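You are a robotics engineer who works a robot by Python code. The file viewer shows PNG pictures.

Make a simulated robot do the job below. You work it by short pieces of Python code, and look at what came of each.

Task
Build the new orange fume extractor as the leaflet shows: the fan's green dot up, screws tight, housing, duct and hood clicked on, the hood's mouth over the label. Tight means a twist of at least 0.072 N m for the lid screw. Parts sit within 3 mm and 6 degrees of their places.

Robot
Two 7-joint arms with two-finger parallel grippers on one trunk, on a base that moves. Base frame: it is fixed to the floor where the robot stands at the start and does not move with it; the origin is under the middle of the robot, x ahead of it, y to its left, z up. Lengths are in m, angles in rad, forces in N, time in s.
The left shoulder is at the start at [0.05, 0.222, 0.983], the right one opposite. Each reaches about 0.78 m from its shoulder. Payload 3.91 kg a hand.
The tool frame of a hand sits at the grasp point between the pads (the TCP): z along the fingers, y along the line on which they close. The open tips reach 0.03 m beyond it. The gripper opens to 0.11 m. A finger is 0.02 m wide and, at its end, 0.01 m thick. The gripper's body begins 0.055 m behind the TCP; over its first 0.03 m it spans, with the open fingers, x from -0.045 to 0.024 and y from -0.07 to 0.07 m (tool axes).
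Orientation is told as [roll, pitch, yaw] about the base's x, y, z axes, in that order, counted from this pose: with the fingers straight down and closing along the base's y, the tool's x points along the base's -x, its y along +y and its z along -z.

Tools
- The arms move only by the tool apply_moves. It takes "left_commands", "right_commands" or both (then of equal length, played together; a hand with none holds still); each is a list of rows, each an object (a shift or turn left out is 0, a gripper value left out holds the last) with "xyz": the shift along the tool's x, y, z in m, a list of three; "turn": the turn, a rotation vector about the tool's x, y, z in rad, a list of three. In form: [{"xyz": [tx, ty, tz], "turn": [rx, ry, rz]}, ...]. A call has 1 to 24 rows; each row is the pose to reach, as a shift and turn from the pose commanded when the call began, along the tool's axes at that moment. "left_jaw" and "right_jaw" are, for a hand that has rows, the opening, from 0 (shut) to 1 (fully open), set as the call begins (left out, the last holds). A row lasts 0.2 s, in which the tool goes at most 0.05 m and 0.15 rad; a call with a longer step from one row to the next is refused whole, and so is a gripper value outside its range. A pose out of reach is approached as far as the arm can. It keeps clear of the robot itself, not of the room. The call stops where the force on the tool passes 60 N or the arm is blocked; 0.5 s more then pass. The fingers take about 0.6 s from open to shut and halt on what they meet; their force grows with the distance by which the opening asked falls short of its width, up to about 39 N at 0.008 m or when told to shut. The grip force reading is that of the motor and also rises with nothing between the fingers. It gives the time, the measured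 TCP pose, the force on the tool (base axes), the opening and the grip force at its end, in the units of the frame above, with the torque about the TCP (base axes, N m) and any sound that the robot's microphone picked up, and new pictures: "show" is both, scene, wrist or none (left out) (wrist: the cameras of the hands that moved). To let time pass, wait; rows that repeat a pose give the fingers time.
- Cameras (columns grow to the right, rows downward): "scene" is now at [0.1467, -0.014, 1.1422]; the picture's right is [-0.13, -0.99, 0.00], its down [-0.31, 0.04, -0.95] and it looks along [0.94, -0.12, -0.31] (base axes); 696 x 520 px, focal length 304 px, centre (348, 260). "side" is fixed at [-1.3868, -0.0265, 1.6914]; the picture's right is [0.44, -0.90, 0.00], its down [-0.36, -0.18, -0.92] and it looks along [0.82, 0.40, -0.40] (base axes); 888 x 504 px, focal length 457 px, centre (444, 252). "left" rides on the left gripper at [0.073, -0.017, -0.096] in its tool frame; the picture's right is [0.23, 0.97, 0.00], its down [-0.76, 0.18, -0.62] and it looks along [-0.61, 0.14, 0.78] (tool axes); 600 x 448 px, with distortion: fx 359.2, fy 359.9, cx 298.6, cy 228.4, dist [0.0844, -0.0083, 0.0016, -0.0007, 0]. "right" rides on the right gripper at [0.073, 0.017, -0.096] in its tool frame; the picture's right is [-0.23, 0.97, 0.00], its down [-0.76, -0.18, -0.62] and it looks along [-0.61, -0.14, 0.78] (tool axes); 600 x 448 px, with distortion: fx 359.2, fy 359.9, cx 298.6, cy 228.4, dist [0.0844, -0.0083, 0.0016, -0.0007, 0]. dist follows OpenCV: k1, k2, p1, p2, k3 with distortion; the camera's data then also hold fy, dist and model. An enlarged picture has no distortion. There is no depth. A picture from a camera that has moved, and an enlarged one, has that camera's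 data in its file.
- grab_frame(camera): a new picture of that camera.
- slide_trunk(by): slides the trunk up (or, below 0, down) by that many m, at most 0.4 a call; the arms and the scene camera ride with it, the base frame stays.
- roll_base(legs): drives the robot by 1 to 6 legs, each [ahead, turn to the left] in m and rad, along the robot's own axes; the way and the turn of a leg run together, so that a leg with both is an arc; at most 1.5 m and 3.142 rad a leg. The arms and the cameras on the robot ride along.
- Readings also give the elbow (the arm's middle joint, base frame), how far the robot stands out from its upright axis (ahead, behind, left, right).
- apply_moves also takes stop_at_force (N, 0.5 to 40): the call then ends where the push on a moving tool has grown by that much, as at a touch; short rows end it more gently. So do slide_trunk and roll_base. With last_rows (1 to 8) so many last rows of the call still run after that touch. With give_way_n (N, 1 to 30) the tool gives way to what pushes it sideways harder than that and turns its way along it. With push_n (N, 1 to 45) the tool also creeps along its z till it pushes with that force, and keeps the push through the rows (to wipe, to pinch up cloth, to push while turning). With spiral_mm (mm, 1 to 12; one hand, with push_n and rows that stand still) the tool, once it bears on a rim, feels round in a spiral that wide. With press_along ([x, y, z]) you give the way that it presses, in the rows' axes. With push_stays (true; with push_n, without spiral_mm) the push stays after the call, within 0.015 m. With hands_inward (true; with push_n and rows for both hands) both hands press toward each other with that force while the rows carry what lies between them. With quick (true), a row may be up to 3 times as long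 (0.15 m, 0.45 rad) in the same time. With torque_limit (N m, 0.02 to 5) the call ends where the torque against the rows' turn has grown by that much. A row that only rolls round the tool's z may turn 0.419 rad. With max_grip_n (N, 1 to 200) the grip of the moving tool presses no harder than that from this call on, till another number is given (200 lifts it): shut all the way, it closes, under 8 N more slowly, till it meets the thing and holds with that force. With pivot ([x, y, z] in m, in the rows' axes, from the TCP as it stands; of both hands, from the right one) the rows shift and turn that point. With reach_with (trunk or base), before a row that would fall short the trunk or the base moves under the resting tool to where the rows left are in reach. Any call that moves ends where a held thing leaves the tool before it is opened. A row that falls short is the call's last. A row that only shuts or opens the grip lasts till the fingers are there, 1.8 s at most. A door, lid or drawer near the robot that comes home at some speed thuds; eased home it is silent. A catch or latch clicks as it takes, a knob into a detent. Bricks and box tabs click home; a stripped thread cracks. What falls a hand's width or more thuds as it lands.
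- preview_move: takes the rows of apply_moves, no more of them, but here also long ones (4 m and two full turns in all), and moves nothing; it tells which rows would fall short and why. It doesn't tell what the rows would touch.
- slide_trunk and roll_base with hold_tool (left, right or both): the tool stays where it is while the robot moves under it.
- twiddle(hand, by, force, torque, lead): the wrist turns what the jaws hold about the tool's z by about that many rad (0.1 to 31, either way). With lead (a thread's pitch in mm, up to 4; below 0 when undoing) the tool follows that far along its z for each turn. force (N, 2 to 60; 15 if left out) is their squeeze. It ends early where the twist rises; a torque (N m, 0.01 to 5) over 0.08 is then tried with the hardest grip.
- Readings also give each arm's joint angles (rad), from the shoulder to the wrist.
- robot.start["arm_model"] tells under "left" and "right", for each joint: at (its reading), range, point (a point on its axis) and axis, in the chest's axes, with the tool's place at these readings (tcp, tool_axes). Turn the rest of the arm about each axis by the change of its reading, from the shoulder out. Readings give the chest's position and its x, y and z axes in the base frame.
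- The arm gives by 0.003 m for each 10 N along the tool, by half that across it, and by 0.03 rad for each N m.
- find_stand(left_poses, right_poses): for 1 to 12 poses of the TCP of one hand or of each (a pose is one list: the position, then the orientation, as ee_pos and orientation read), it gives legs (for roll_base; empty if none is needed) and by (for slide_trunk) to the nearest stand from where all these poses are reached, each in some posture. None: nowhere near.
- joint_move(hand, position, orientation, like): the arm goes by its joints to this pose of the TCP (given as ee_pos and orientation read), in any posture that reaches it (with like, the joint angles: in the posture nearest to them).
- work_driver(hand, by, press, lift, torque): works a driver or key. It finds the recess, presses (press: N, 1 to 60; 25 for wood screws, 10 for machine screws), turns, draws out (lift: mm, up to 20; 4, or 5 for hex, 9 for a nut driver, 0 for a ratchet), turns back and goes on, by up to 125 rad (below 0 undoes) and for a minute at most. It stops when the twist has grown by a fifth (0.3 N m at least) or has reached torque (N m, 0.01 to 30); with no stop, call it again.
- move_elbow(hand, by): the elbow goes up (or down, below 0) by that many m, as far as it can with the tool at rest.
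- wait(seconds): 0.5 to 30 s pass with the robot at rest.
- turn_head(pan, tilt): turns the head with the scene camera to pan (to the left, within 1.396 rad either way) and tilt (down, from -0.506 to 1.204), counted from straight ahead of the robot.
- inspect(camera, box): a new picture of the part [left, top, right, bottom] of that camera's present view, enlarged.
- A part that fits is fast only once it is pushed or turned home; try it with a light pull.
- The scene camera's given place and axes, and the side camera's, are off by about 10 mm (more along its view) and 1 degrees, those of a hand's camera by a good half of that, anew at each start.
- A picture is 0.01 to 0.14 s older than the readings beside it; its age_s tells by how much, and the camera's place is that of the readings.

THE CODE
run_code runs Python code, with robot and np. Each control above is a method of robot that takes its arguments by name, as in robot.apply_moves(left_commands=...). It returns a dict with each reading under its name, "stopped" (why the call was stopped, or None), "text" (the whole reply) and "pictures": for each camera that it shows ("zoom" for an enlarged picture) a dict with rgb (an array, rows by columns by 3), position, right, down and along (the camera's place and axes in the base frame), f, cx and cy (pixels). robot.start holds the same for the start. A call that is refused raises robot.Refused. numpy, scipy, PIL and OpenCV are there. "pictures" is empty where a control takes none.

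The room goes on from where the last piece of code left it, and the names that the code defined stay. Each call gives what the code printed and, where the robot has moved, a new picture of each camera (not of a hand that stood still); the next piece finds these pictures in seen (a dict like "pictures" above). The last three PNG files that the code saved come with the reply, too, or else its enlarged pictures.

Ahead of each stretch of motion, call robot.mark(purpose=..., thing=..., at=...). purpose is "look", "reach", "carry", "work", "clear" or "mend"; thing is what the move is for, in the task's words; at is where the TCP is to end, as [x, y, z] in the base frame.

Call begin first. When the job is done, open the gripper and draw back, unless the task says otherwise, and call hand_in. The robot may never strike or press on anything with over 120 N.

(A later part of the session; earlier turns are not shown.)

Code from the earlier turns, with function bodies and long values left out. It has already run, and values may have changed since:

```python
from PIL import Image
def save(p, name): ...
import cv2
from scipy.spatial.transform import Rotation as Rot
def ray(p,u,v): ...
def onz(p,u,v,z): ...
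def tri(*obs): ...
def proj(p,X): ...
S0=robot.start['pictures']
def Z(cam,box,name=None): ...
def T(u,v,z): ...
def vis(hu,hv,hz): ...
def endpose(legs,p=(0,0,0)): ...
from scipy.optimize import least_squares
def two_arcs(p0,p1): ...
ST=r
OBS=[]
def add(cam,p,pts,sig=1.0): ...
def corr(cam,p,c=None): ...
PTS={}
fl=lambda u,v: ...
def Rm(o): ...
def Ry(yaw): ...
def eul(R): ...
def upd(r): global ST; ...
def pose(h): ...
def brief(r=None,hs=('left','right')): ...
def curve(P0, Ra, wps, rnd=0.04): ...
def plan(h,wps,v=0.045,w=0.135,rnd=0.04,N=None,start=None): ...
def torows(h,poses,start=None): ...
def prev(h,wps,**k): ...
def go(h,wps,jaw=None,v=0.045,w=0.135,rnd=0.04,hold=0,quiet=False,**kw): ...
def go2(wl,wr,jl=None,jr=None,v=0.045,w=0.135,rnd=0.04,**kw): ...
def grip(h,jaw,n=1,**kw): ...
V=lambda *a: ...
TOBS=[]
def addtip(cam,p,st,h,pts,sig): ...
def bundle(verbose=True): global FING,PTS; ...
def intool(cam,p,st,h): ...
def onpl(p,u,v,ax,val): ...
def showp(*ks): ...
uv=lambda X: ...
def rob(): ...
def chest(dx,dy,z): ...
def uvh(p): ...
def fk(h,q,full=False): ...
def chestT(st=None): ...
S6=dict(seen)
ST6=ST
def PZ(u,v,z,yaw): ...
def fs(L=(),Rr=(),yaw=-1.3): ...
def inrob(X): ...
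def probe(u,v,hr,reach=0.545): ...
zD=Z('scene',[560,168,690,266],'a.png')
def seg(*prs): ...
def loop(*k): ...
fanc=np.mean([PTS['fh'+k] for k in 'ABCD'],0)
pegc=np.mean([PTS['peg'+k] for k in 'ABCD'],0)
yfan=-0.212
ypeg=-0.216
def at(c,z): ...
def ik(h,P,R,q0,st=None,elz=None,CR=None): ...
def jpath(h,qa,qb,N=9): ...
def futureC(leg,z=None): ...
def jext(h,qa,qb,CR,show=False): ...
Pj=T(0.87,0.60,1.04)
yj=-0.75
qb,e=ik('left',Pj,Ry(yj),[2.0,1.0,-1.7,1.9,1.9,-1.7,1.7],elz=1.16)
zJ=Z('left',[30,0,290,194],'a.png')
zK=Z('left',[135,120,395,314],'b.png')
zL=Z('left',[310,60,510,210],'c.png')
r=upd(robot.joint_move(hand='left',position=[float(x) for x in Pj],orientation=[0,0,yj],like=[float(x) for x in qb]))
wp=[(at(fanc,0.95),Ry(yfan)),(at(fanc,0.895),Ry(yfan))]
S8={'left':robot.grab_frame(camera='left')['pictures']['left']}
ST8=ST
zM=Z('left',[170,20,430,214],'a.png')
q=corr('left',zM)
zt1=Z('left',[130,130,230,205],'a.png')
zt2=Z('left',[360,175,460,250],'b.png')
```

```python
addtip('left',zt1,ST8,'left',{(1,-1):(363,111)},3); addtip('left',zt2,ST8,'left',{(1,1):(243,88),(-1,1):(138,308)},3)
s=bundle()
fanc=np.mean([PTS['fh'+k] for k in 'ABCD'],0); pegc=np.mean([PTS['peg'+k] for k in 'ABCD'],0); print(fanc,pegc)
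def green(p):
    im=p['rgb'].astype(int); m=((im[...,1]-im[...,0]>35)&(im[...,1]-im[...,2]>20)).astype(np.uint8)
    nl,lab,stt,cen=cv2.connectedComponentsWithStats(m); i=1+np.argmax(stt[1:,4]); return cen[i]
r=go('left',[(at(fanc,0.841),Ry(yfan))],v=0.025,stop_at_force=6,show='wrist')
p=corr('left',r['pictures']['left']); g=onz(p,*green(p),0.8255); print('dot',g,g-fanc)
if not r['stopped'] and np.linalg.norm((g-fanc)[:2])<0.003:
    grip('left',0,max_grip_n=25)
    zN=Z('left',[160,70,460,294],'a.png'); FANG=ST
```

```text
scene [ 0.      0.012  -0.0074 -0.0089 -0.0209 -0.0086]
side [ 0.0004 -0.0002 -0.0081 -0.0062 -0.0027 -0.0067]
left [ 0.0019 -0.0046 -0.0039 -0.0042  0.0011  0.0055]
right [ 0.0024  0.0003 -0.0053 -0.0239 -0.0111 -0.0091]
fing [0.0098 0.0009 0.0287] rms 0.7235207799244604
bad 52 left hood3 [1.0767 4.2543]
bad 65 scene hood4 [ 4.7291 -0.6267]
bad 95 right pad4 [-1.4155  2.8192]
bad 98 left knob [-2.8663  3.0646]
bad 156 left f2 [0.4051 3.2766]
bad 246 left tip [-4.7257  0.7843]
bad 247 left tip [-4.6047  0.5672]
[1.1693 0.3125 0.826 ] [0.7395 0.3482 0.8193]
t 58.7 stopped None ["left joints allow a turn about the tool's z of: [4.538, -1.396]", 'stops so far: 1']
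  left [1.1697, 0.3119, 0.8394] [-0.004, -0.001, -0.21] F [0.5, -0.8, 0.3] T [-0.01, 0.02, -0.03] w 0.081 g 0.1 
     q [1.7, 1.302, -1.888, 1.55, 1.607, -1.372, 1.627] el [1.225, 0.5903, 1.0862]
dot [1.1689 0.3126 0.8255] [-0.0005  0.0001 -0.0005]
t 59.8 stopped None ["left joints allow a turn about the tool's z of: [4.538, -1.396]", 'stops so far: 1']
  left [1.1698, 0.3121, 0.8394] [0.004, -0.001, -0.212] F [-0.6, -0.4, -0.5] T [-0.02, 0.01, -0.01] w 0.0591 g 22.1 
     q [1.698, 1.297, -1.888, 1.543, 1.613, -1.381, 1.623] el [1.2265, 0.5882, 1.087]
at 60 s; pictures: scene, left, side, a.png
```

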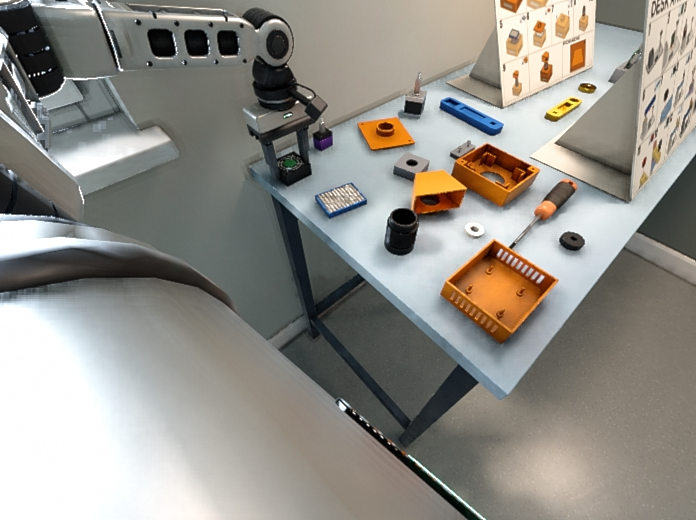

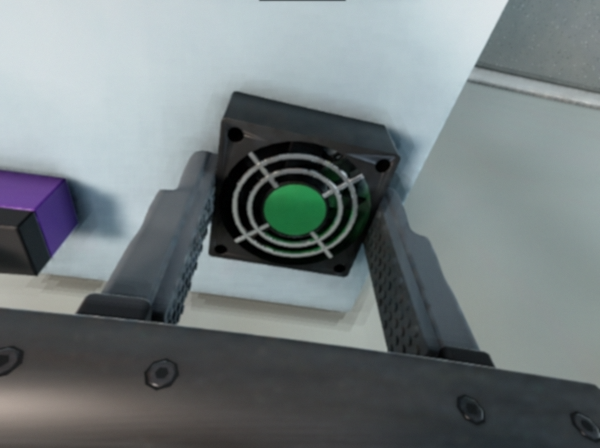

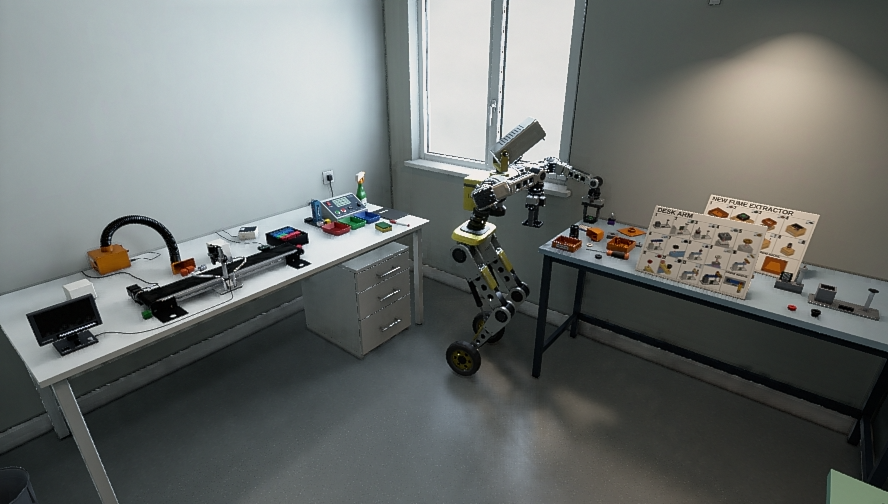

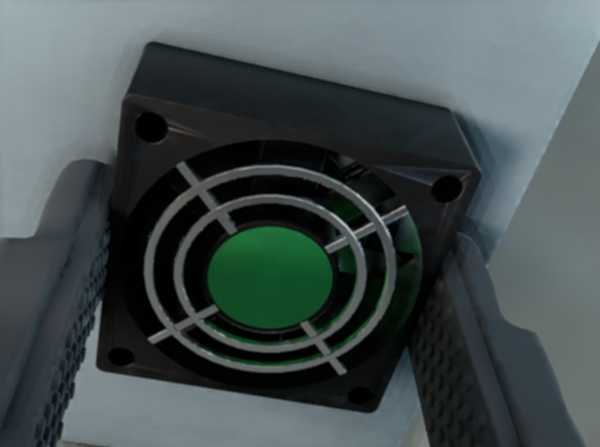

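```python
def fitpose(p,model,pix,x0,free=(0,1,2,3,4,5),R0_=np.eye(3)):
    x0=np.array(x0,float); free=list(free)
    def f(y):
        x=x0.copy(); x[free]=y; R=R0_@Rot.from_rotvec(x[3:]).as_matrix()
        return np.concatenate([proj(p,x[:3]+R@np.array(m))-np.array(u) for m,u in zip(model,pix)])
    s=least_squares(f,x0[free],x_scale=0.01); x=x0.copy(); x[free]=s.x
    return x,s.fun
qt=intool('left',zN,FANG,'left')
mod=[V(.025,-.025,0),V(.025,.025,0),V(-.025,.025,0),V(-.025,-.025,0)]; pix=[(151,127),(446,189),(361,395),(121,357)]
print(fitpose(qt,mod,pix,[0,0,0.014,0,0,0]))
print(fitpose(qt,mod,pix,[0,0,0.014,0,0,0],free=(0,1,2,5)))
print(fitpose(qt,mod+[V(.0295,-.0295,.025),V(.0295,.0295,.025)],pix+[(148,42),(451,108)],[0,0,0.014,0,0,0]))
for i,o in enumerate(TOBS): print(i,o[0],o[4:9])
```

```text
(array([ 0.0015, -0.    ,  0.0131,  0.0017, -0.0093, -0.0023]), array([-0.1902,  0.2308,  0.4023, -0.4241, -0.7834,  0.3338,  0.5088, -0.1058]))
(array([ 0.0016, -0.0001,  0.0129,  0.    ,  0.    , -0.0032]), array([-0.8249,  0.5665,  0.9439,  0.1157, -0.6359, -0.1177,  0.5251, -0.7422]))
(array([ 0.0015,  0.    ,  0.0132,  0.0037, -0.0092, -0.0032]), array([-0.0307,  0.1365,  0.3319, -1.0464, -0.5747, -0.3358,  0.869 , -0.299 , -1.4014, -0.1774,  0.8406,  1.8151]))
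0 right (0.079, 1, -1, 267, 64)
1 right (0.079, -1, -1, 357, 249)
2 right (0.079, 1, 1, 131, 101)
3 right (0.1103, 1, -1, 159, 180)
4 right (0.1103, -1, -1, 179, 214)
5 right (0.1103, 1, 1, 440, 120)
6 left (0.1099, 1, -1, 149, 139)
7 left (0.1099, 1, 1, 435, 196)
8 left (0.1099, -1, 1, 415, 232)
9 left (0.081, 1, -1, 363, 111)
10 left (0.081, 1, 1, 243, 88)
11 left (0.081, -1, 1, 138, 308)
at 60 s; pictures: none, as the robot has not moved
```

```python
for p,st in [(S0['left'],robot.start),(S6['left'],ST6),(S8['left'],ST8),(zt1,ST8),(zN,FANG)]:
    P=np.array(st['left_ee_pos']);R=Rm(st['left_orientation']); print(R.T@(p['position']-P),R.T@p['along'],R.T@p['right'])
FANT=V(0.0015,0,0.0131)
yp=ypeg-np.pi/2
Rp=Ry(yp); tgt=pegc-Rp@V(FANT[0],FANT[1],0)
robot.mark(purpose='carry',thing='fan',at=[tgt[0],tgt[1],0.847])
P,R=pose('left')
go('left',[(at(P,0.95)+V(-0.01,0,0),R),(at(tgt,0.95),Rp),(at(tgt,0.905),Rp)],rnd=0.06)
zO=Z('left',[120,0,480,269],'a.png'); ST9=ST
zP=Z('scene',[425,225,585,345],'b.png')
```

```text
[ 0.0726 -0.0166 -0.0955] [-0.6071  0.1411  0.782 ] [0.2267 0.974  0.0003]
[ 0.0722 -0.0165 -0.0952] [-0.6073  0.1418  0.7817] [0.2276 0.9737 0.    ]
[ 0.0714 -0.0174 -0.0944] [-0.6074  0.1406  0.7818] [0.2259 0.9741 0.0003]
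[ 0.0714 -0.0174 -0.0944] [-0.6074  0.1406  0.7818] [0.2259 0.9741 0.0003]
[ 0.0724 -0.0174 -0.0953] [-0.6068  0.1423  0.782 ] [0.2287 0.9735 0.0004]
t 63.6 stopped None ["left joints allow a turn about the tool's z of: [4.189, -2.269]", 'stops so far: 1']
  left [0.7401, 0.3466, 0.9054] [0.004, -0.003, -1.781] F [-0.3, -0.1, -0.2] T [-0.03, 0.0, 0.01] w 0.0591 g 21.7 
     q [1.745, 0.342, -1.717, 1.752, 1.714, -1.457, 1.208] el [1.0168, 0.4117, 1.1247]
at 64 s; pictures: scene, left, side, a.png, b.png
```

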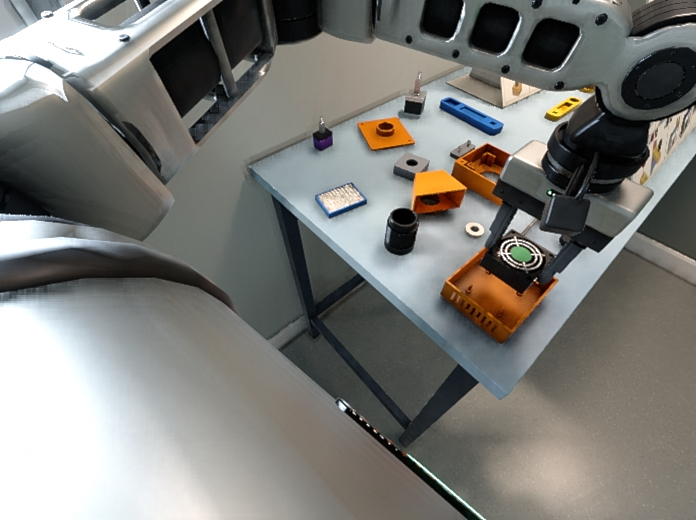

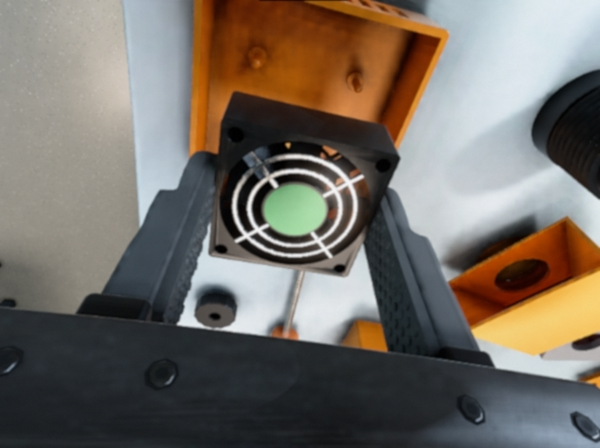

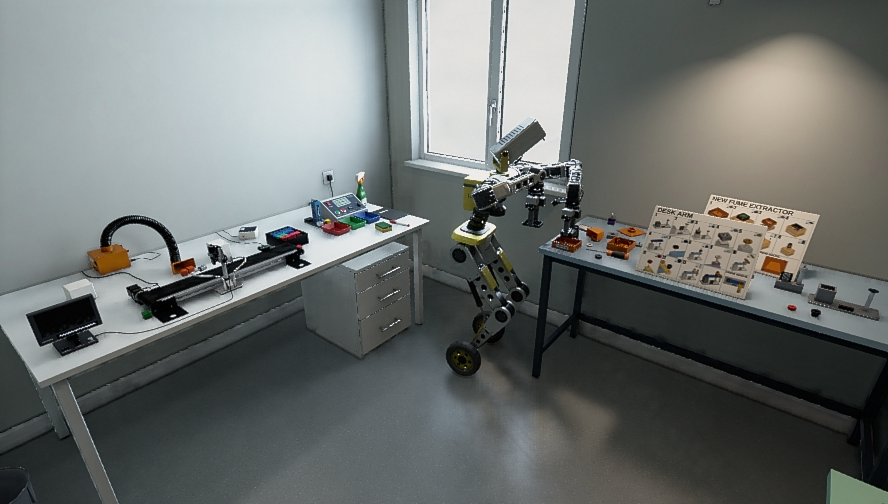

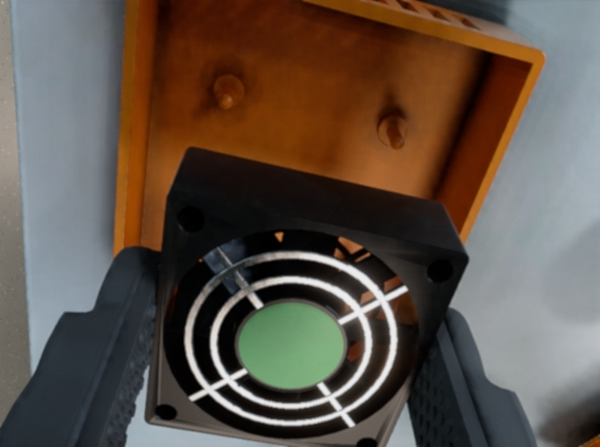

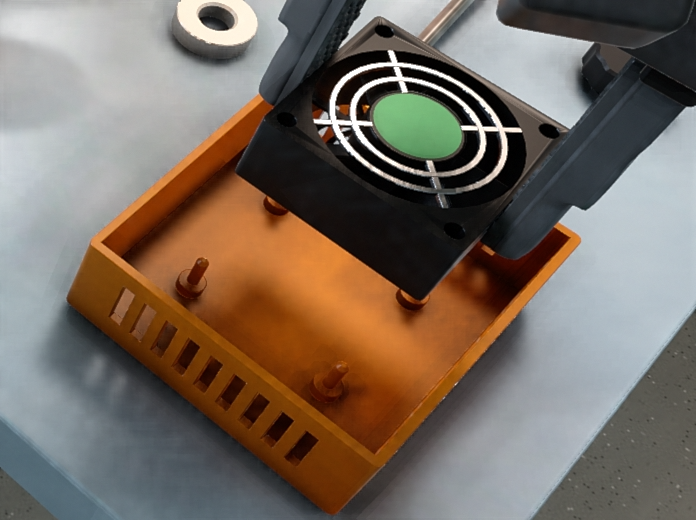

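```python
zQ=Z('left',[235,30,375,134],'a.png')
q=corr('left',zQ); im=zQ['rgb'].copy()
for k in 'AB':
    print(k,proj(q,PTS['peg'+k]))
zR=Z('scene',[455,275,520,324],'b.png')
q=corr('scene',zR)
for k in 'AB':
    print(k,proj(q,PTS['peg'+k]))
```

```text
A [ 71.8806 150.8732]
B [507.9548 256.4989]
A [520.7061 363.0241]
B [177.7449 107.0196]
at 64 s; pictures: a.png, b.png
```

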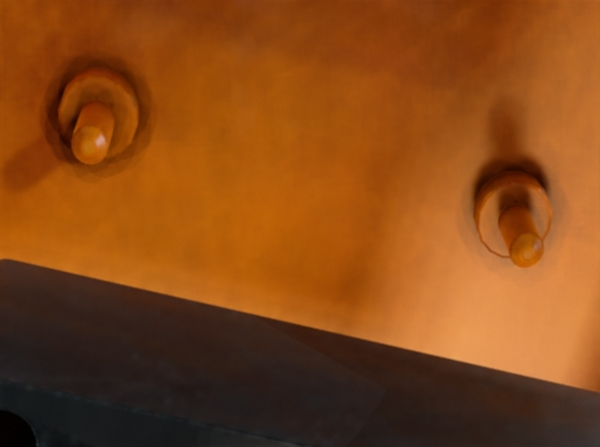

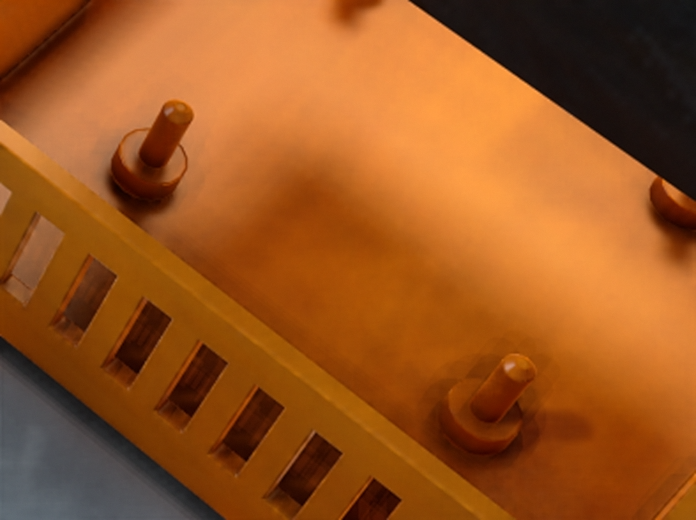

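```python
P,R=pose('left'); q=corr('scene',zP)
holes=[P+R@(FANT+m) for m in mod]
for X,a in zip(holes,[(455,230),(287,119),(383,32),(549,131)]): print(proj(q,X),a,uv(onz(q,*a,X[2])-X), (onz(q,*a,X[2])-X)*1000)
# nominal camera in tool
def nomtool(cam,p):
    s=1 if cam=='left' else -1
    q=dict(p); q['position']=V(0.0722,-0.017*s,-0.0952)
    q['along']=V(-0.6072,0.1415*s,0.7818); q['right']=V(0.227*s,0.9739,0.0); q['right']-=q['along']*(q['right']@q['along']); q['right']/=np.linalg.norm(q['right']); q['down']=np.cross(q['along'],q['right'])
    return corr(cam,q)
qt=nomtool('left',zN); print('fan',fitpose(qt,mod,pix,[0,0,0.014,0,0,0])[0])
qt=nomtool('left',zO); print('fan now',fitpose(qt,mod,[(190,219),(440,271),(366,446),(166,412)],[0,0,0.014,0,0,0])[0])
qt=nomtool('left',zQ)
def on_base_z(qt,u,v,z,P,R):
    o,d=ray(qt,u,v); O=P+R@o; D=R@d; return O+D*(z-O[2])/D[2]
for zz in (0.8193,0.821):
    A=on_base_z(qt,89,149,zz,P,R);B=on_base_z(qt,528,252,zz,P,R); print(A,B,np.linalg.norm(A-B),np.arctan2(*(B-A)[1::-1]),(A-PTS['pegA'])*1000,(B-PTS['pegB'])*1000)
print(R.T@(zQ['position']-P),R.T@zQ['along'])
r1=robot.grab_frame(camera='left'); print(r1['text'], r1['pictures']['left']['position'],zQ['position'])
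```

```text
[449.6233 226.4418] (455, 230) (-0.002, -0.0, 0.0) [-1.4671  0.3172  0.    ]
[282.2712 115.5002] (287, 119) (-0.002, 0.0, 0.0) [-1.5206  0.4475  0.    ]
[378.9558  27.7789] (383, 32) (-0.002, 0.001, 0.0) [-1.5136  0.9871  0.    ]
[543.4042 127.0992] (549, 131) (-0.002, 0.0, 0.0) [-1.6095  0.5321  0.    ]
fan [ 0.0012  0.0003  0.0132  0.0013 -0.0095 -0.0006]
fan now [ 0.0012  0.0002  0.013  -0.0064 -0.0088 -0.0003]
[0.7219 0.3787 0.8193] [0.7716 0.3682 0.8193] 0.05084890773048742 -0.2084504118882691 [1.6447 0.5329 0.0523] [2.0846 0.75   0.0656]
[0.7221 0.3792 0.821 ] [0.7714 0.3687 0.821 ] 0.05037195214731535 -0.20845041188826868 [1.8146 0.9874 1.7523] [1.7879 1.3032 1.7656]
[ 0.072  -0.0164 -0.0948] [-0.6077  0.1405  0.7817]
taken [0.7388 0.4208 0.9999] [0.7388 0.4208 0.9999]
at 64 s; pictures: none, as the robot has not moved
```

```python
qsP=corr('scene',zP); qtQ=nomtool('left',zQ); qtO=nomtool('left',zO)
FANT=V(0.0012,0.0002,0.0131)
def f(x):
    Pp=P+x[:3]; Rr=Rot.from_rotvec(x[3:]).as_matrix()@R; res=[]
    for m,a in zip(mod,[(455,230),(287,119),(383,32),(549,131)]): res+=list((proj(qsP,Pp+Rr@(FANT+m))-a)/1.5)
    for k,a in (('pegA',(89,149)),('pegB',(528,252))): res+=list((proj(qtQ,Rr.T@(pegm[k]-Pp))-a)/2)
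    res+=list((proj(qtO,Rr.T@(PTS['base2']-Pp))-(545,52))/3)
    return np.r_[res,x[:3]/0.003,x[3:]/0.003]
Rz=lambda a: Rot.from_euler('z',a).as_matrix()
pegm={k:pegc+Rz(ypeg)@V(a*0.025,b*0.025,0) for k,(a,b) in dict(pegA=(-1,1),pegB=(1,1),pegC=(1,-1),pegD=(-1,-1)).items()}
s=least_squares(f,np.zeros(6),x_scale=0.001); print(s.x,s.fun.round(1))
```

```text
[-0.0019 -0.0014 -0.0021 -0.0002  0.0002 -0.0017] [-0.4 -0.1  0.5  0.1  0.7 -0.1 -0.8  0.   0.6 -0.6 -0.8  0.5  0.5  0.7 -0.6 -0.5 -0.7 -0.1  0.1 -0.6]
at 64 s; pictures: none, as the robot has not moved
```

```python
OFF=-s.x[:3]
yp=ypeg-np.pi/2+0.002; Rp=Ry(yp); tgt=pegc-Rp@V(FANT[0],FANT[1],0)+OFF; print(tgt)
go('left',[(at(tgt,0.864),Rp)],v=0.02)
zP=Z('scene',[435,240,565,337],'a.png')
P,R=pose('left'); print((P-at(tgt,0.864))*1000)
q=corr('scene',zP); print([proj(q,at(pegm[k],P[2]-OFF[2]-FANT[2])) for k in ('pegA','pegB','pegC','pegD')])
```

```text
[0.7409 0.3485 0.8214]
t 64.7 stopped None ["left joints allow a turn about the tool's z of: [4.189, -1.745]", 'stops so far: 1']
  left [0.7408, 0.3489, 0.8635] [-0.005, 0.003, -1.789] F [0.7, 0.1, -1.0] T [-0.04, 0.0, -0.01] w 0.0591 g 22.2 
     q [1.684, 0.339, -1.778, 1.758, 1.651, -1.382, 1.208] el [1.0183, 0.4065, 1.1068]
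[-0.101   0.3838 -0.5   ]
[array([418.3664, 308.2763]), array([234.1573, 176.2523]), array([347.5426,  72.3087]), array([529.3197, 191.6369])]
at 65 s; pictures: scene, left, side, a.png
```

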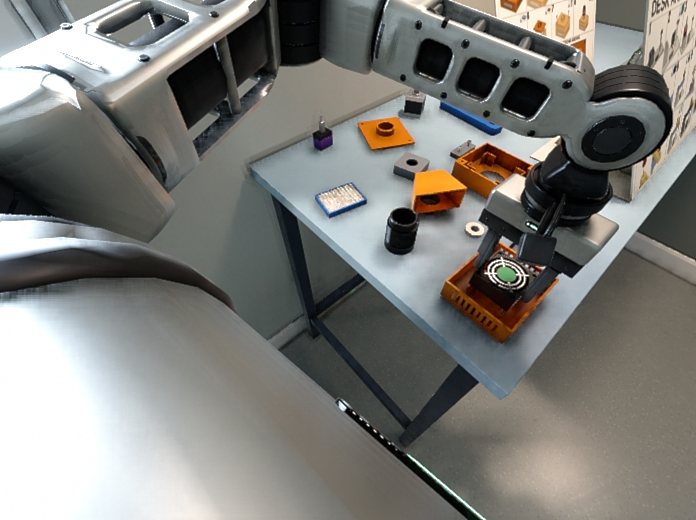

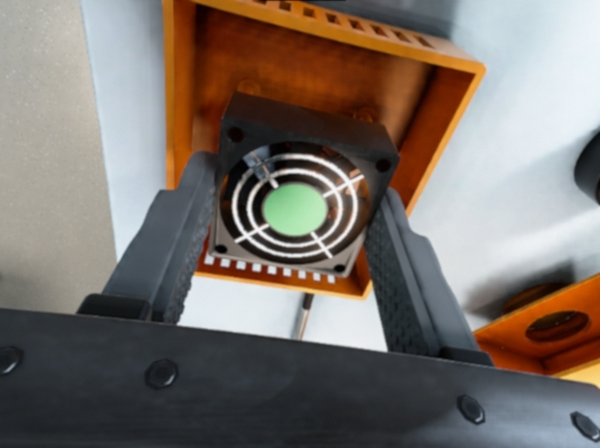

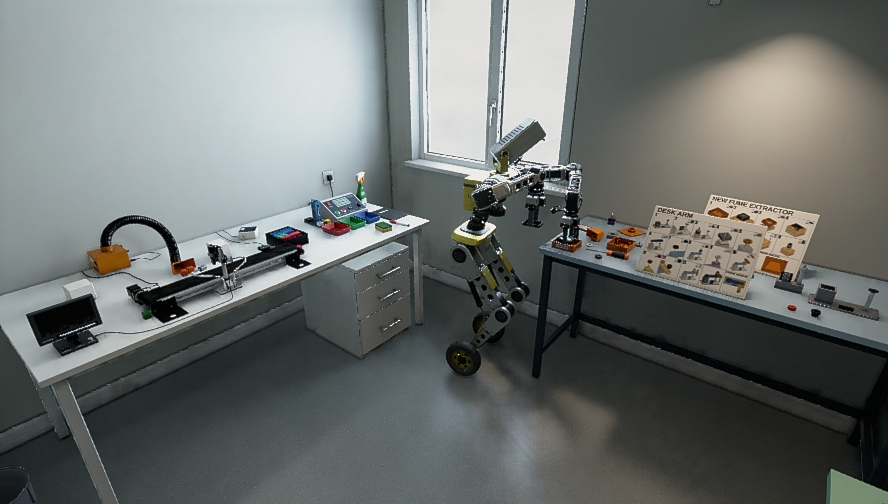

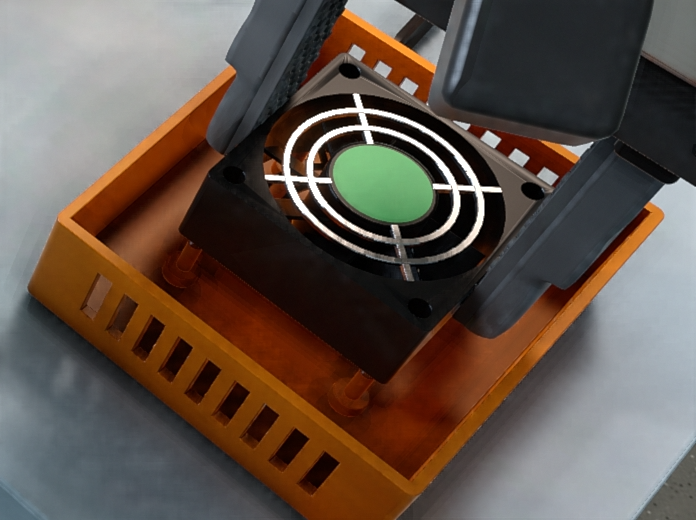

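```python
def down(h,d,step=0.003,f=6,**kw):
    k=int(np.ceil(d/step)); P,R=pose(h)
    rows=[dict(xyz=[float(x) for x in R.T@V(0,0,-d*(i+1)/k)]) for i in range(k)]
    r=upd(robot.apply_moves(**{h+'_commands':rows},stop_at_force=f,**kw)); brief(r,(h,)); return r
r=down('left',0.018,step=0.003,f=5)
zP=Z('scene',[435,240,565,337],'a.png')
```

```text
t 66.2 stopped None ["left joints allow a turn about the tool's z of: [4.189, -1.745]", 'stops so far: 1']
  left [0.7398, 0.3474, 0.8485] [-0.003, 0.003, -1.789] F [-0.7, 2.1, 3.7] T [0.03, -0.07, 0.03] w 0.0591 g 21.7 
     q [1.655, 0.332, -1.796, 1.747, 1.62, -1.361, 1.21] el [1.0155, 0.4072, 1.0974]
at 66 s; pictures: scene, left, side, a.png
```

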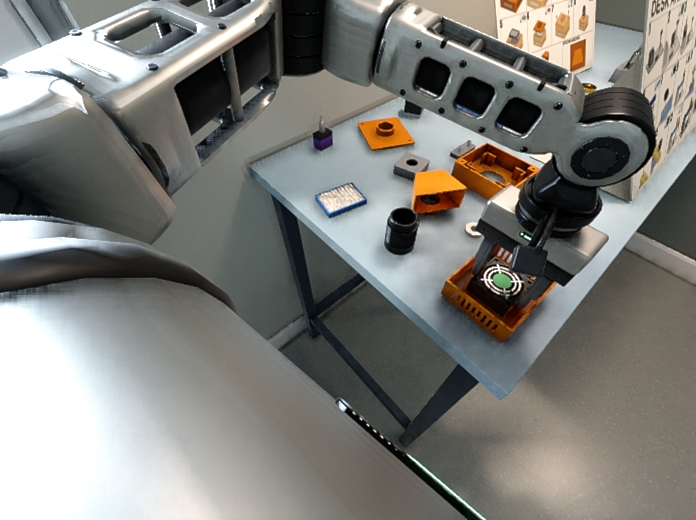

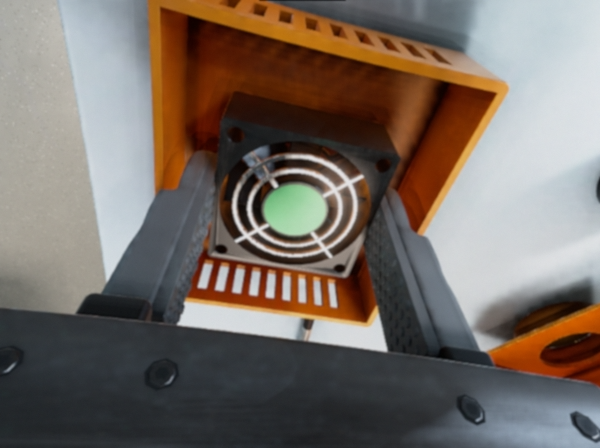

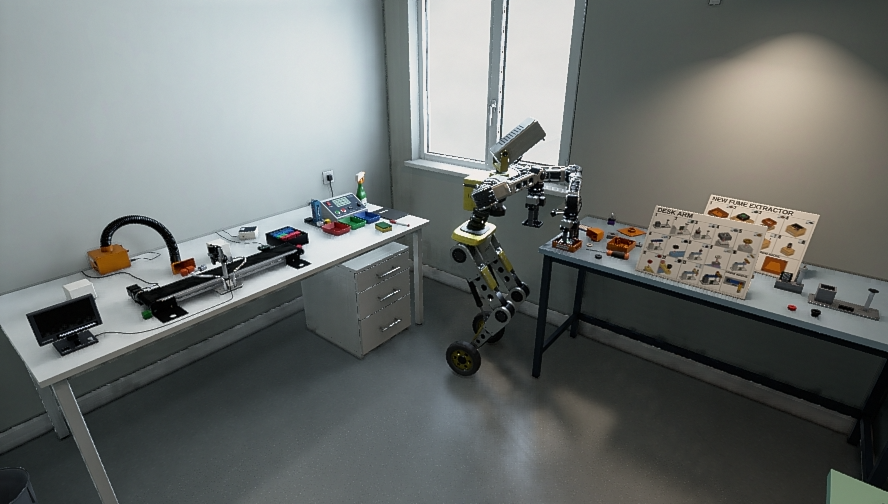

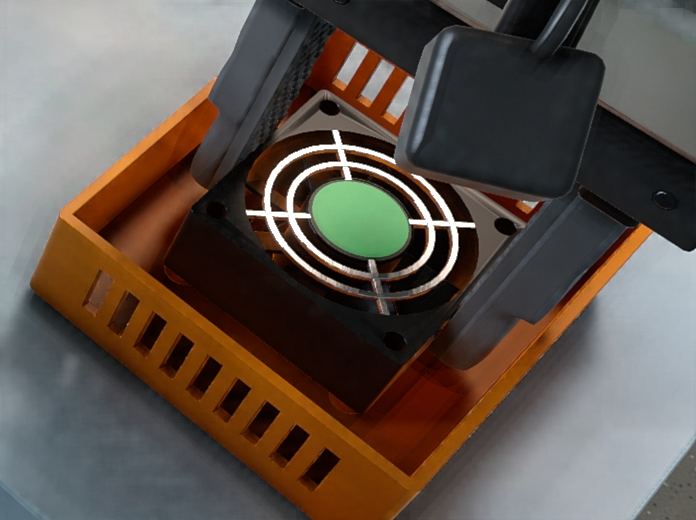

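```python
robot.mark(purpose='work',thing='fan',at=[0.740,0.347,0.848])
r=down('left',0.003,step=0.0015,f=8)
zP=Z('scene',[455,265,535,325],'a.png')
```

```text
t 66.9 stopped None ["left joints allow a turn about the tool's z of: [4.189, -1.745]", 'stops so far: 1']
  left [0.7397, 0.3472, 0.8484] [-0.001, 0.003, -1.789] F [-0.4, 3.2, 10.8] T [0.05, -0.25, 0.01] w 0.0591 g 21.8 
     q [1.653, 0.33, -1.796, 1.744, 1.62, -1.363, 1.208] el [1.0175, 0.407, 1.098]
at 67 s; pictures: scene, side, a.png
```

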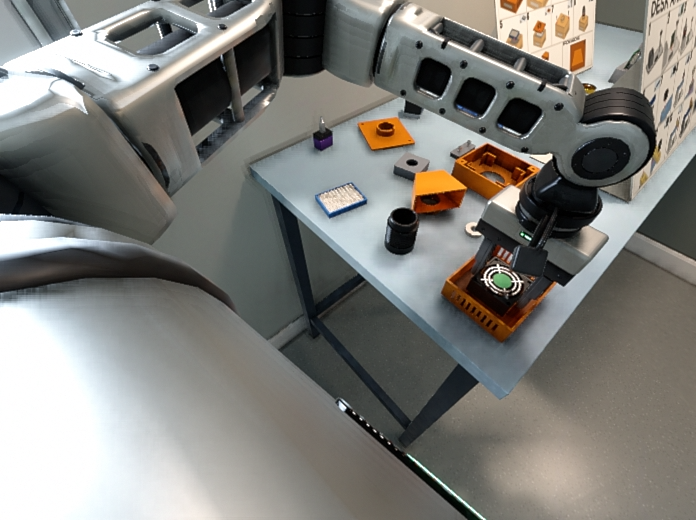

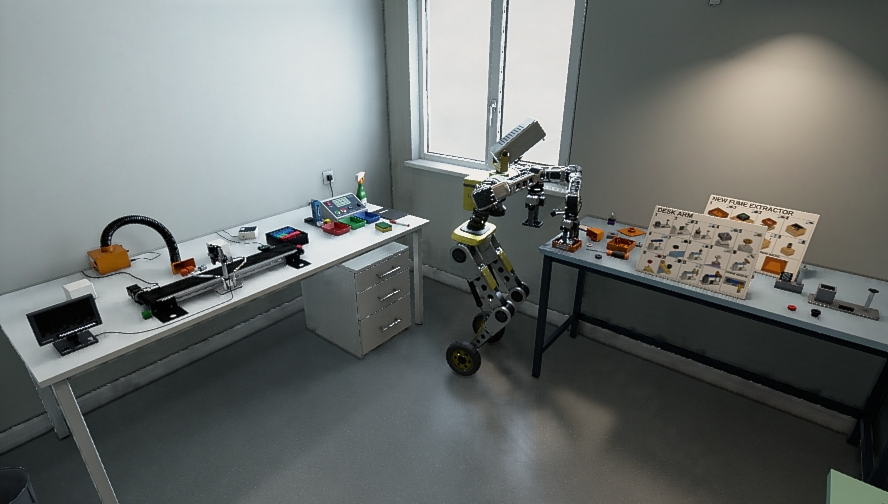

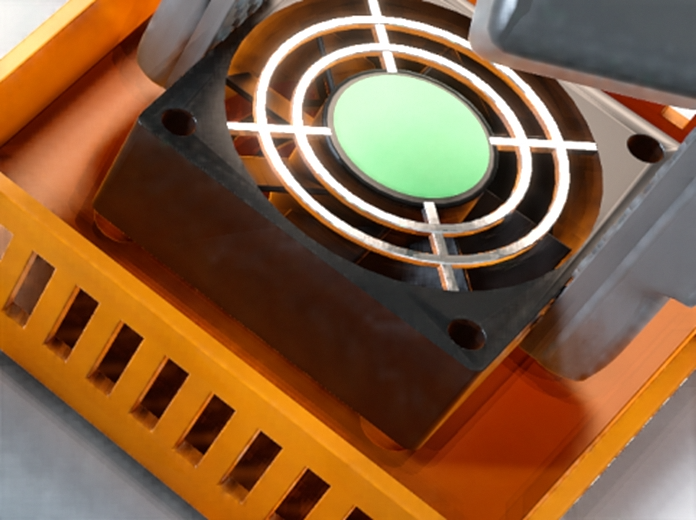

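```python
robot.mark(purpose='clear',thing='fan',at=[0.775,0.29,0.955])
P,R=pose('left')
st=(P-V(0,0,0.005),R)
ps=[(P,R),(P,R)]+plan('left',[(at(P,0.925),R),(V(0.775,0.29,0.955),Ry(-1.35))],rnd=0.04,start=(P,R))
r=upd(robot.apply_moves(left_commands=torows('left',ps,st),left_jaw=0.6)); brief(r,('left',))
hoc=np.mean([PTS['ho%d'%i] for i in (1,2,3,4)],0); print(hoc); loop('ho1','ho2','ho3','ho4')
robot.mark(purpose='reach',thing='housing',at=[hoc[0],hoc[1],0.85])
r=upd(robot.roll_base(legs=[[0,-0.27]],hold_tool='left')); brief(r); print(uvh(rob()))
yho=-0.25
prev('left',[(at(hoc,0.95),Ry(yho)),(at(hoc,0.848),Ry(yho))]);
```

```text
t 69.0 stopped None ["left joints allow a turn about the tool's z of: [4.363, -1.92]", 'stops so far: 1']
  left [0.7768, 0.2896, 0.955] [-0.002, 0.005, -1.351] F [0.1, 1.0, 0.1] T [-0.01, -0.05, 0.01] w 0.0659 g 0.2 
     q [1.817, 0.398, -1.688, 1.557, 1.803, -1.552, 1.393] el [1.0378, 0.4195, 1.1482]
[0.8369 0.1049 0.8398]
ho1 ho2 0.0993 -1.823
ho2 ho3 0.1147 2.889
ho3 ho4 0.0988 1.321
ho4 ho1 0.1149 -0.248
t 72.4 stopped None ['stops so far: 1']
  left [0.7772, 0.2902, 0.9562] [-0.005, -0.003, -1.347] F [-0.1, 0.5, -0.1] T [0.0, 0.0, -0.02] w 0.0659 g 0.0 
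     q [1.862, 0.803, -1.721, 1.857, 1.78, -1.567, 1.559] el [1.0528, 0.379, 1.1418]
  right [0.4178, 0.5349, 1.0206] [0.001, -0.001, -1.878] F [0.6, 0.2, -1.0] T [0.0, 0.01, 0.0] w 0.0573 g 13.8 
     q [2.185, 1.138, -1.712, 2.285, -1.103, 1.717, -1.969] el [0.2109, 0.7344, 1.1572]
[ 0.5237  0.9035 -1.622 ]
12 every row is in reach
at 72 s; pictures: scene, right, left, side
```

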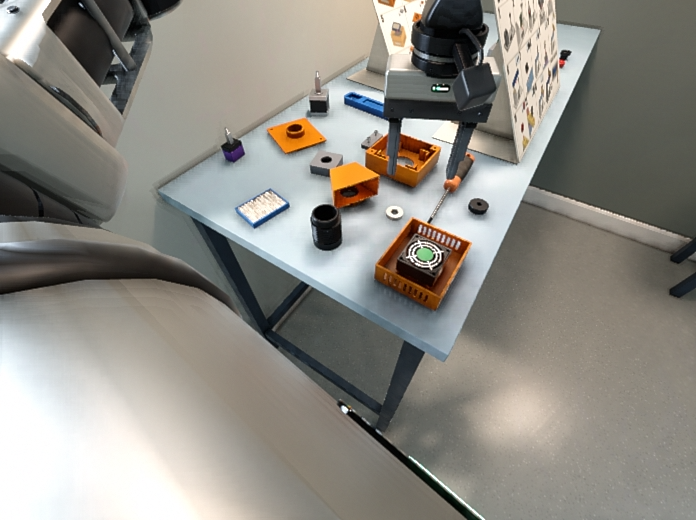

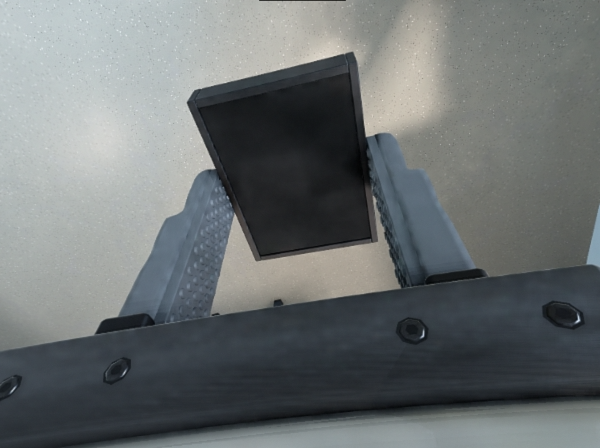

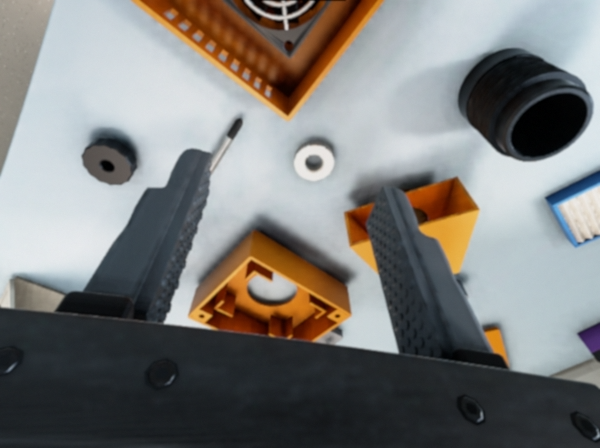

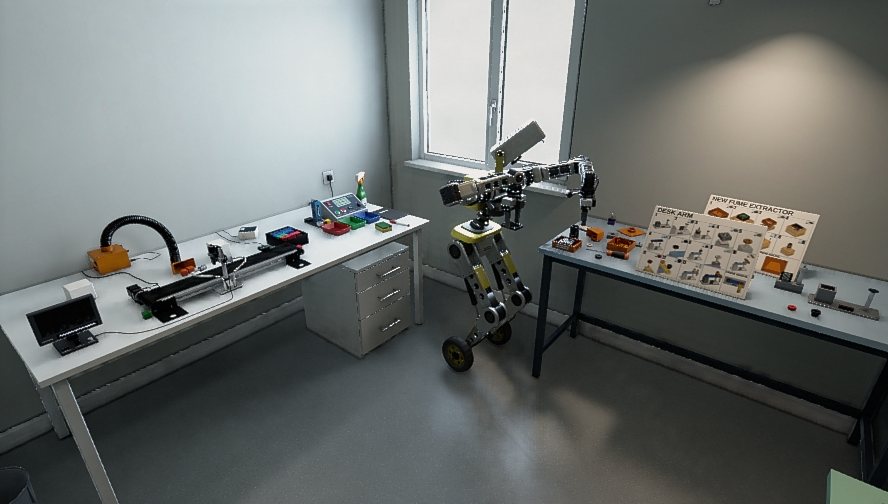

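```python
zB1=Z('scene',[360,205,500,310],'b.png')
go('left',[(at(hoc,0.945)+V(-0.01,0.02,0),Ry(yho-0.1)),(at(hoc,0.90),Ry(yho))],jaw=1.0,rnd=0.05)
zS=Z('left',[130,0,480,261],'a.png'); ST10=ST
```

```text
t 74.9 stopped None ["left joints allow a turn about the tool's z of: [4.887, -1.047]", 'stops so far: 1']
  left [0.8362, 0.1046, 0.8966] [0.002, 0.001, -0.248] F [-0.5, 0.0, -0.7] T [-0.03, -0.01, 0.01] w 0.1099 g 0.0 
     q [1.681, 0.583, -1.787, 0.927, 1.74, -1.504, 1.946] el [0.9904, 0.3527, 1.1059]
at 75 s; pictures: scene, left, side, b.png, a.png
```

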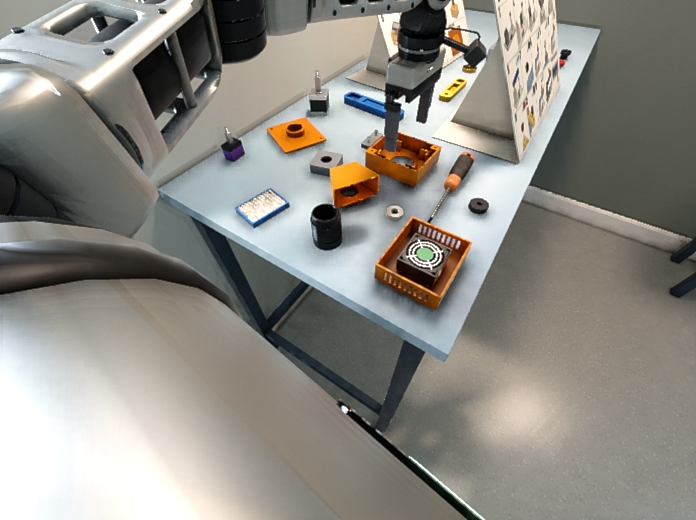

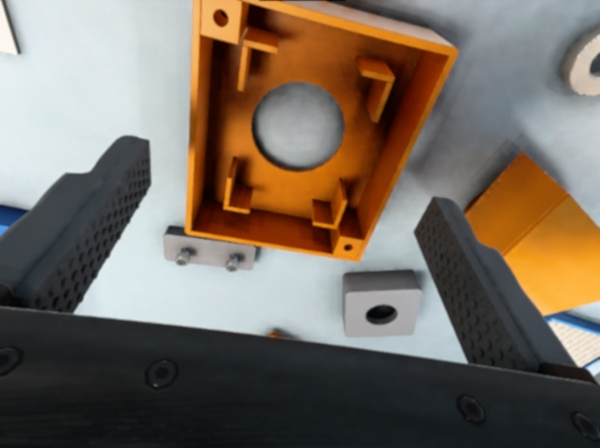

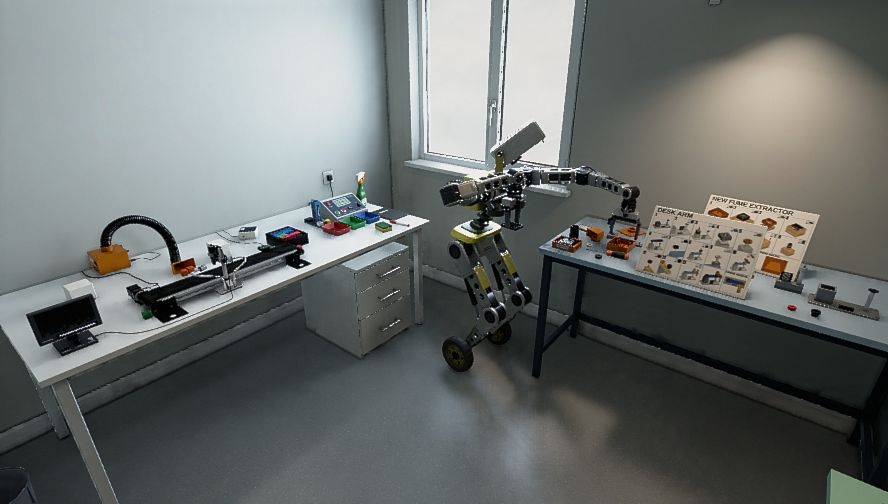

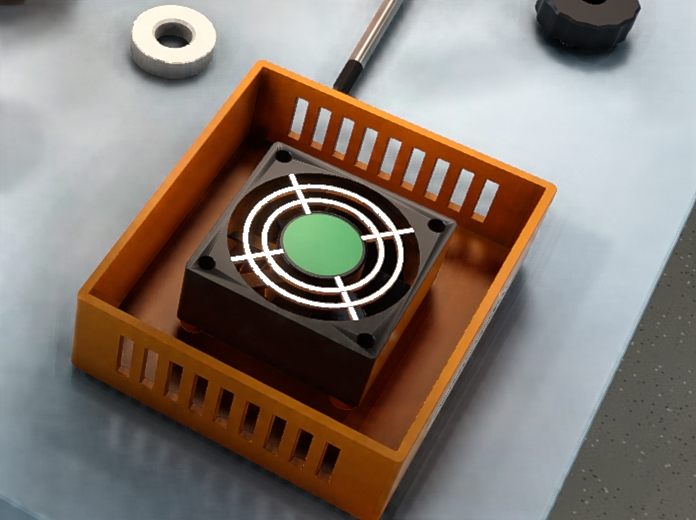

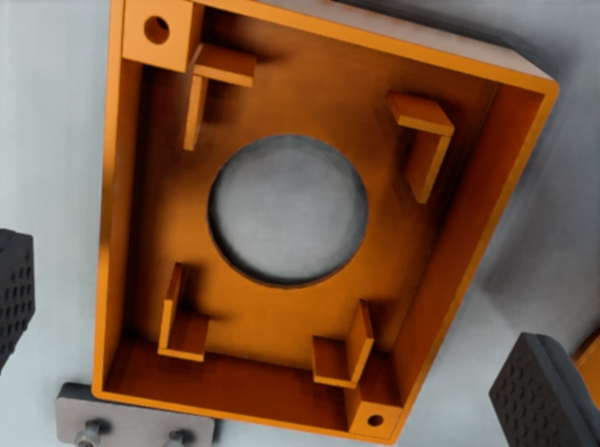

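```python
P,R=pose('left'); qt=nomtool('left',zS)
def B(qt,a,z,st=None,h='left'):
    st=st or ST; return on_base_z(qt,a[0],a[1],z,np.array(st[h+'_ee_pos']),Rm(st[h+'_orientation']))
for zz in (0.8398,):
    h2=B(qt,(156,29),zz);h1=B(qt,(375,421),zz); c=(h1+h2)/2; print(zz,c,np.linalg.norm(h1-h2),np.arctan2(*(h1-h2)[1::-1]), c-hoc)
    e=B(qt,(546,93),zz)-B(qt,(200,2),zz); print('near edge',np.arctan2(e[1],e[0])-np.pi/2)
    e=B(qt,(104,391),zz)-B(qt,(126,2),zz); print('side edge',np.arctan2(e[1],e[0]))
    e=B(qt,(403,410),zz)-B(qt,(546,93),zz); print('side edge',np.arctan2(e[1],e[0]))
    loc=lambda X:(Rz(-yho)@(X-c)*1000).round(1)
    for nme,a in dict(h1=(375,421),h2=(156,29),i4=(546,93),i2=(104,391),o_left=(490,226),o_right=(101,200),o_near=(380,33),o_far=(240,422)).items(): print(nme,loc(B(qt,a,zz)))
qd=corr('scene',zD); ql=corr('left',zS)
for nme,a,b in [('guide2 outer corner',(303,146),(158,353)),('guide2 end',(355,185),(175,262)),('guide2 end2',(272,155),(204,361)),('guide4 outer',(381,379),(455,128)),('guide4 end',(419,368),(391,93)),('guide4 end2',(326,334),(426,204)),('guide3 end',(487,280),(184,149))]:
    X,e=tri((qd,*a),(ql,*b)); print(nme,loc(X),X[2].round(4),e)
print('screws',B(nomtool('left',seen['left']) if 0 else nomtool('left',robot.grab_frame(camera='left')['pictures']['left']),(232,266),0.8227),PTS['sc1'])
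```

```text
0.8398 [0.8366 0.1066 0.8398] 0.12564175148277643 0.442300887306716 [-0.0004  0.0018 -0.    ]
near edge -0.25023988825434706
side edge -0.24689834546519906
side edge -0.24713424324745487
h1 [48.4 40.1  0. ]
h2 [-48.4 -40.1   0. ]
i4 [-55.4  47.1   0. ]
i2 [ 55.  -46.3   0. ]
o_left [-22.7  48.2   0. ]
o_right [ -7.4 -49.9   0. ]
o_near [-58.4   6.7   0. ]
o_far [58.4 -2.7  0. ]
guide2 outer corner [ 40.6 -30.5  -5.6] 0.8342 [0.0008, 0.0008]
guide2 end [ 16.  -29.1  -7.6] 0.8322 [0.0063, 0.0063]
guide2 end2 [ 40.2 -16.3  -4.7] 0.8351 [0.001, 0.001]
guide4 outer [-41.6  32.9  -5.6] 0.8342 [0.0013, 0.0013]
guide4 end [-43.3  16.1  -8. ] 0.8318 [0.0031, 0.0031]
guide4 end2 [-22.8  32.7  -5.3] 0.8345 [0.0007, 0.0007]
guide3 end [-22.9 -30.2  -5.5] 0.8343 [0.0004, 0.0004]
screws [0.9225 0.0613 0.8227] [0.9255 0.0592 0.8223]
at 75 s; pictures: none, as the robot has not moved
```

```python
hoc2=V(0.8366,0.1064,0.84); yho=-0.248
r=go('left',[(at(hoc2,0.878),Ry(yho)),(at(hoc2,0.85),Ry(yho))],v=0.025,rnd=0.01,stop_at_force=6,show='wrist')
p=r['pictures']['left']; qt=nomtool('left',p); P,R=pose('left'); im=p['rgb'].copy()
for a,b in [(0.0484,0.040),(-0.0484,-0.040)]:
    X=hoc2+Rz(yho)@V(a,b,0); cv2.circle(im,tuple(int(round(x)) for x in proj(qt,R.T@(X-P))),8,(0,255,0),1)
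Image.fromarray(im).save('a.png')
```

```text
t 77.1 stopped None ["left joints allow a turn about the tool's z of: [4.887, -1.047]", 'stops so far: 1']
  left [0.8365, 0.1079, 0.8507] [0.001, 0.003, -0.25] F [-0.1, 0.2, -0.3] T [-0.02, 0.02, 0.02] w 0.1099 g 0.1 
     q [1.604, 0.585, -1.817, 0.937, 1.731, -1.405, 1.951] el [0.99, 0.3487, 1.0828]
at 77 s; pictures: scene, left, side, a.png
```

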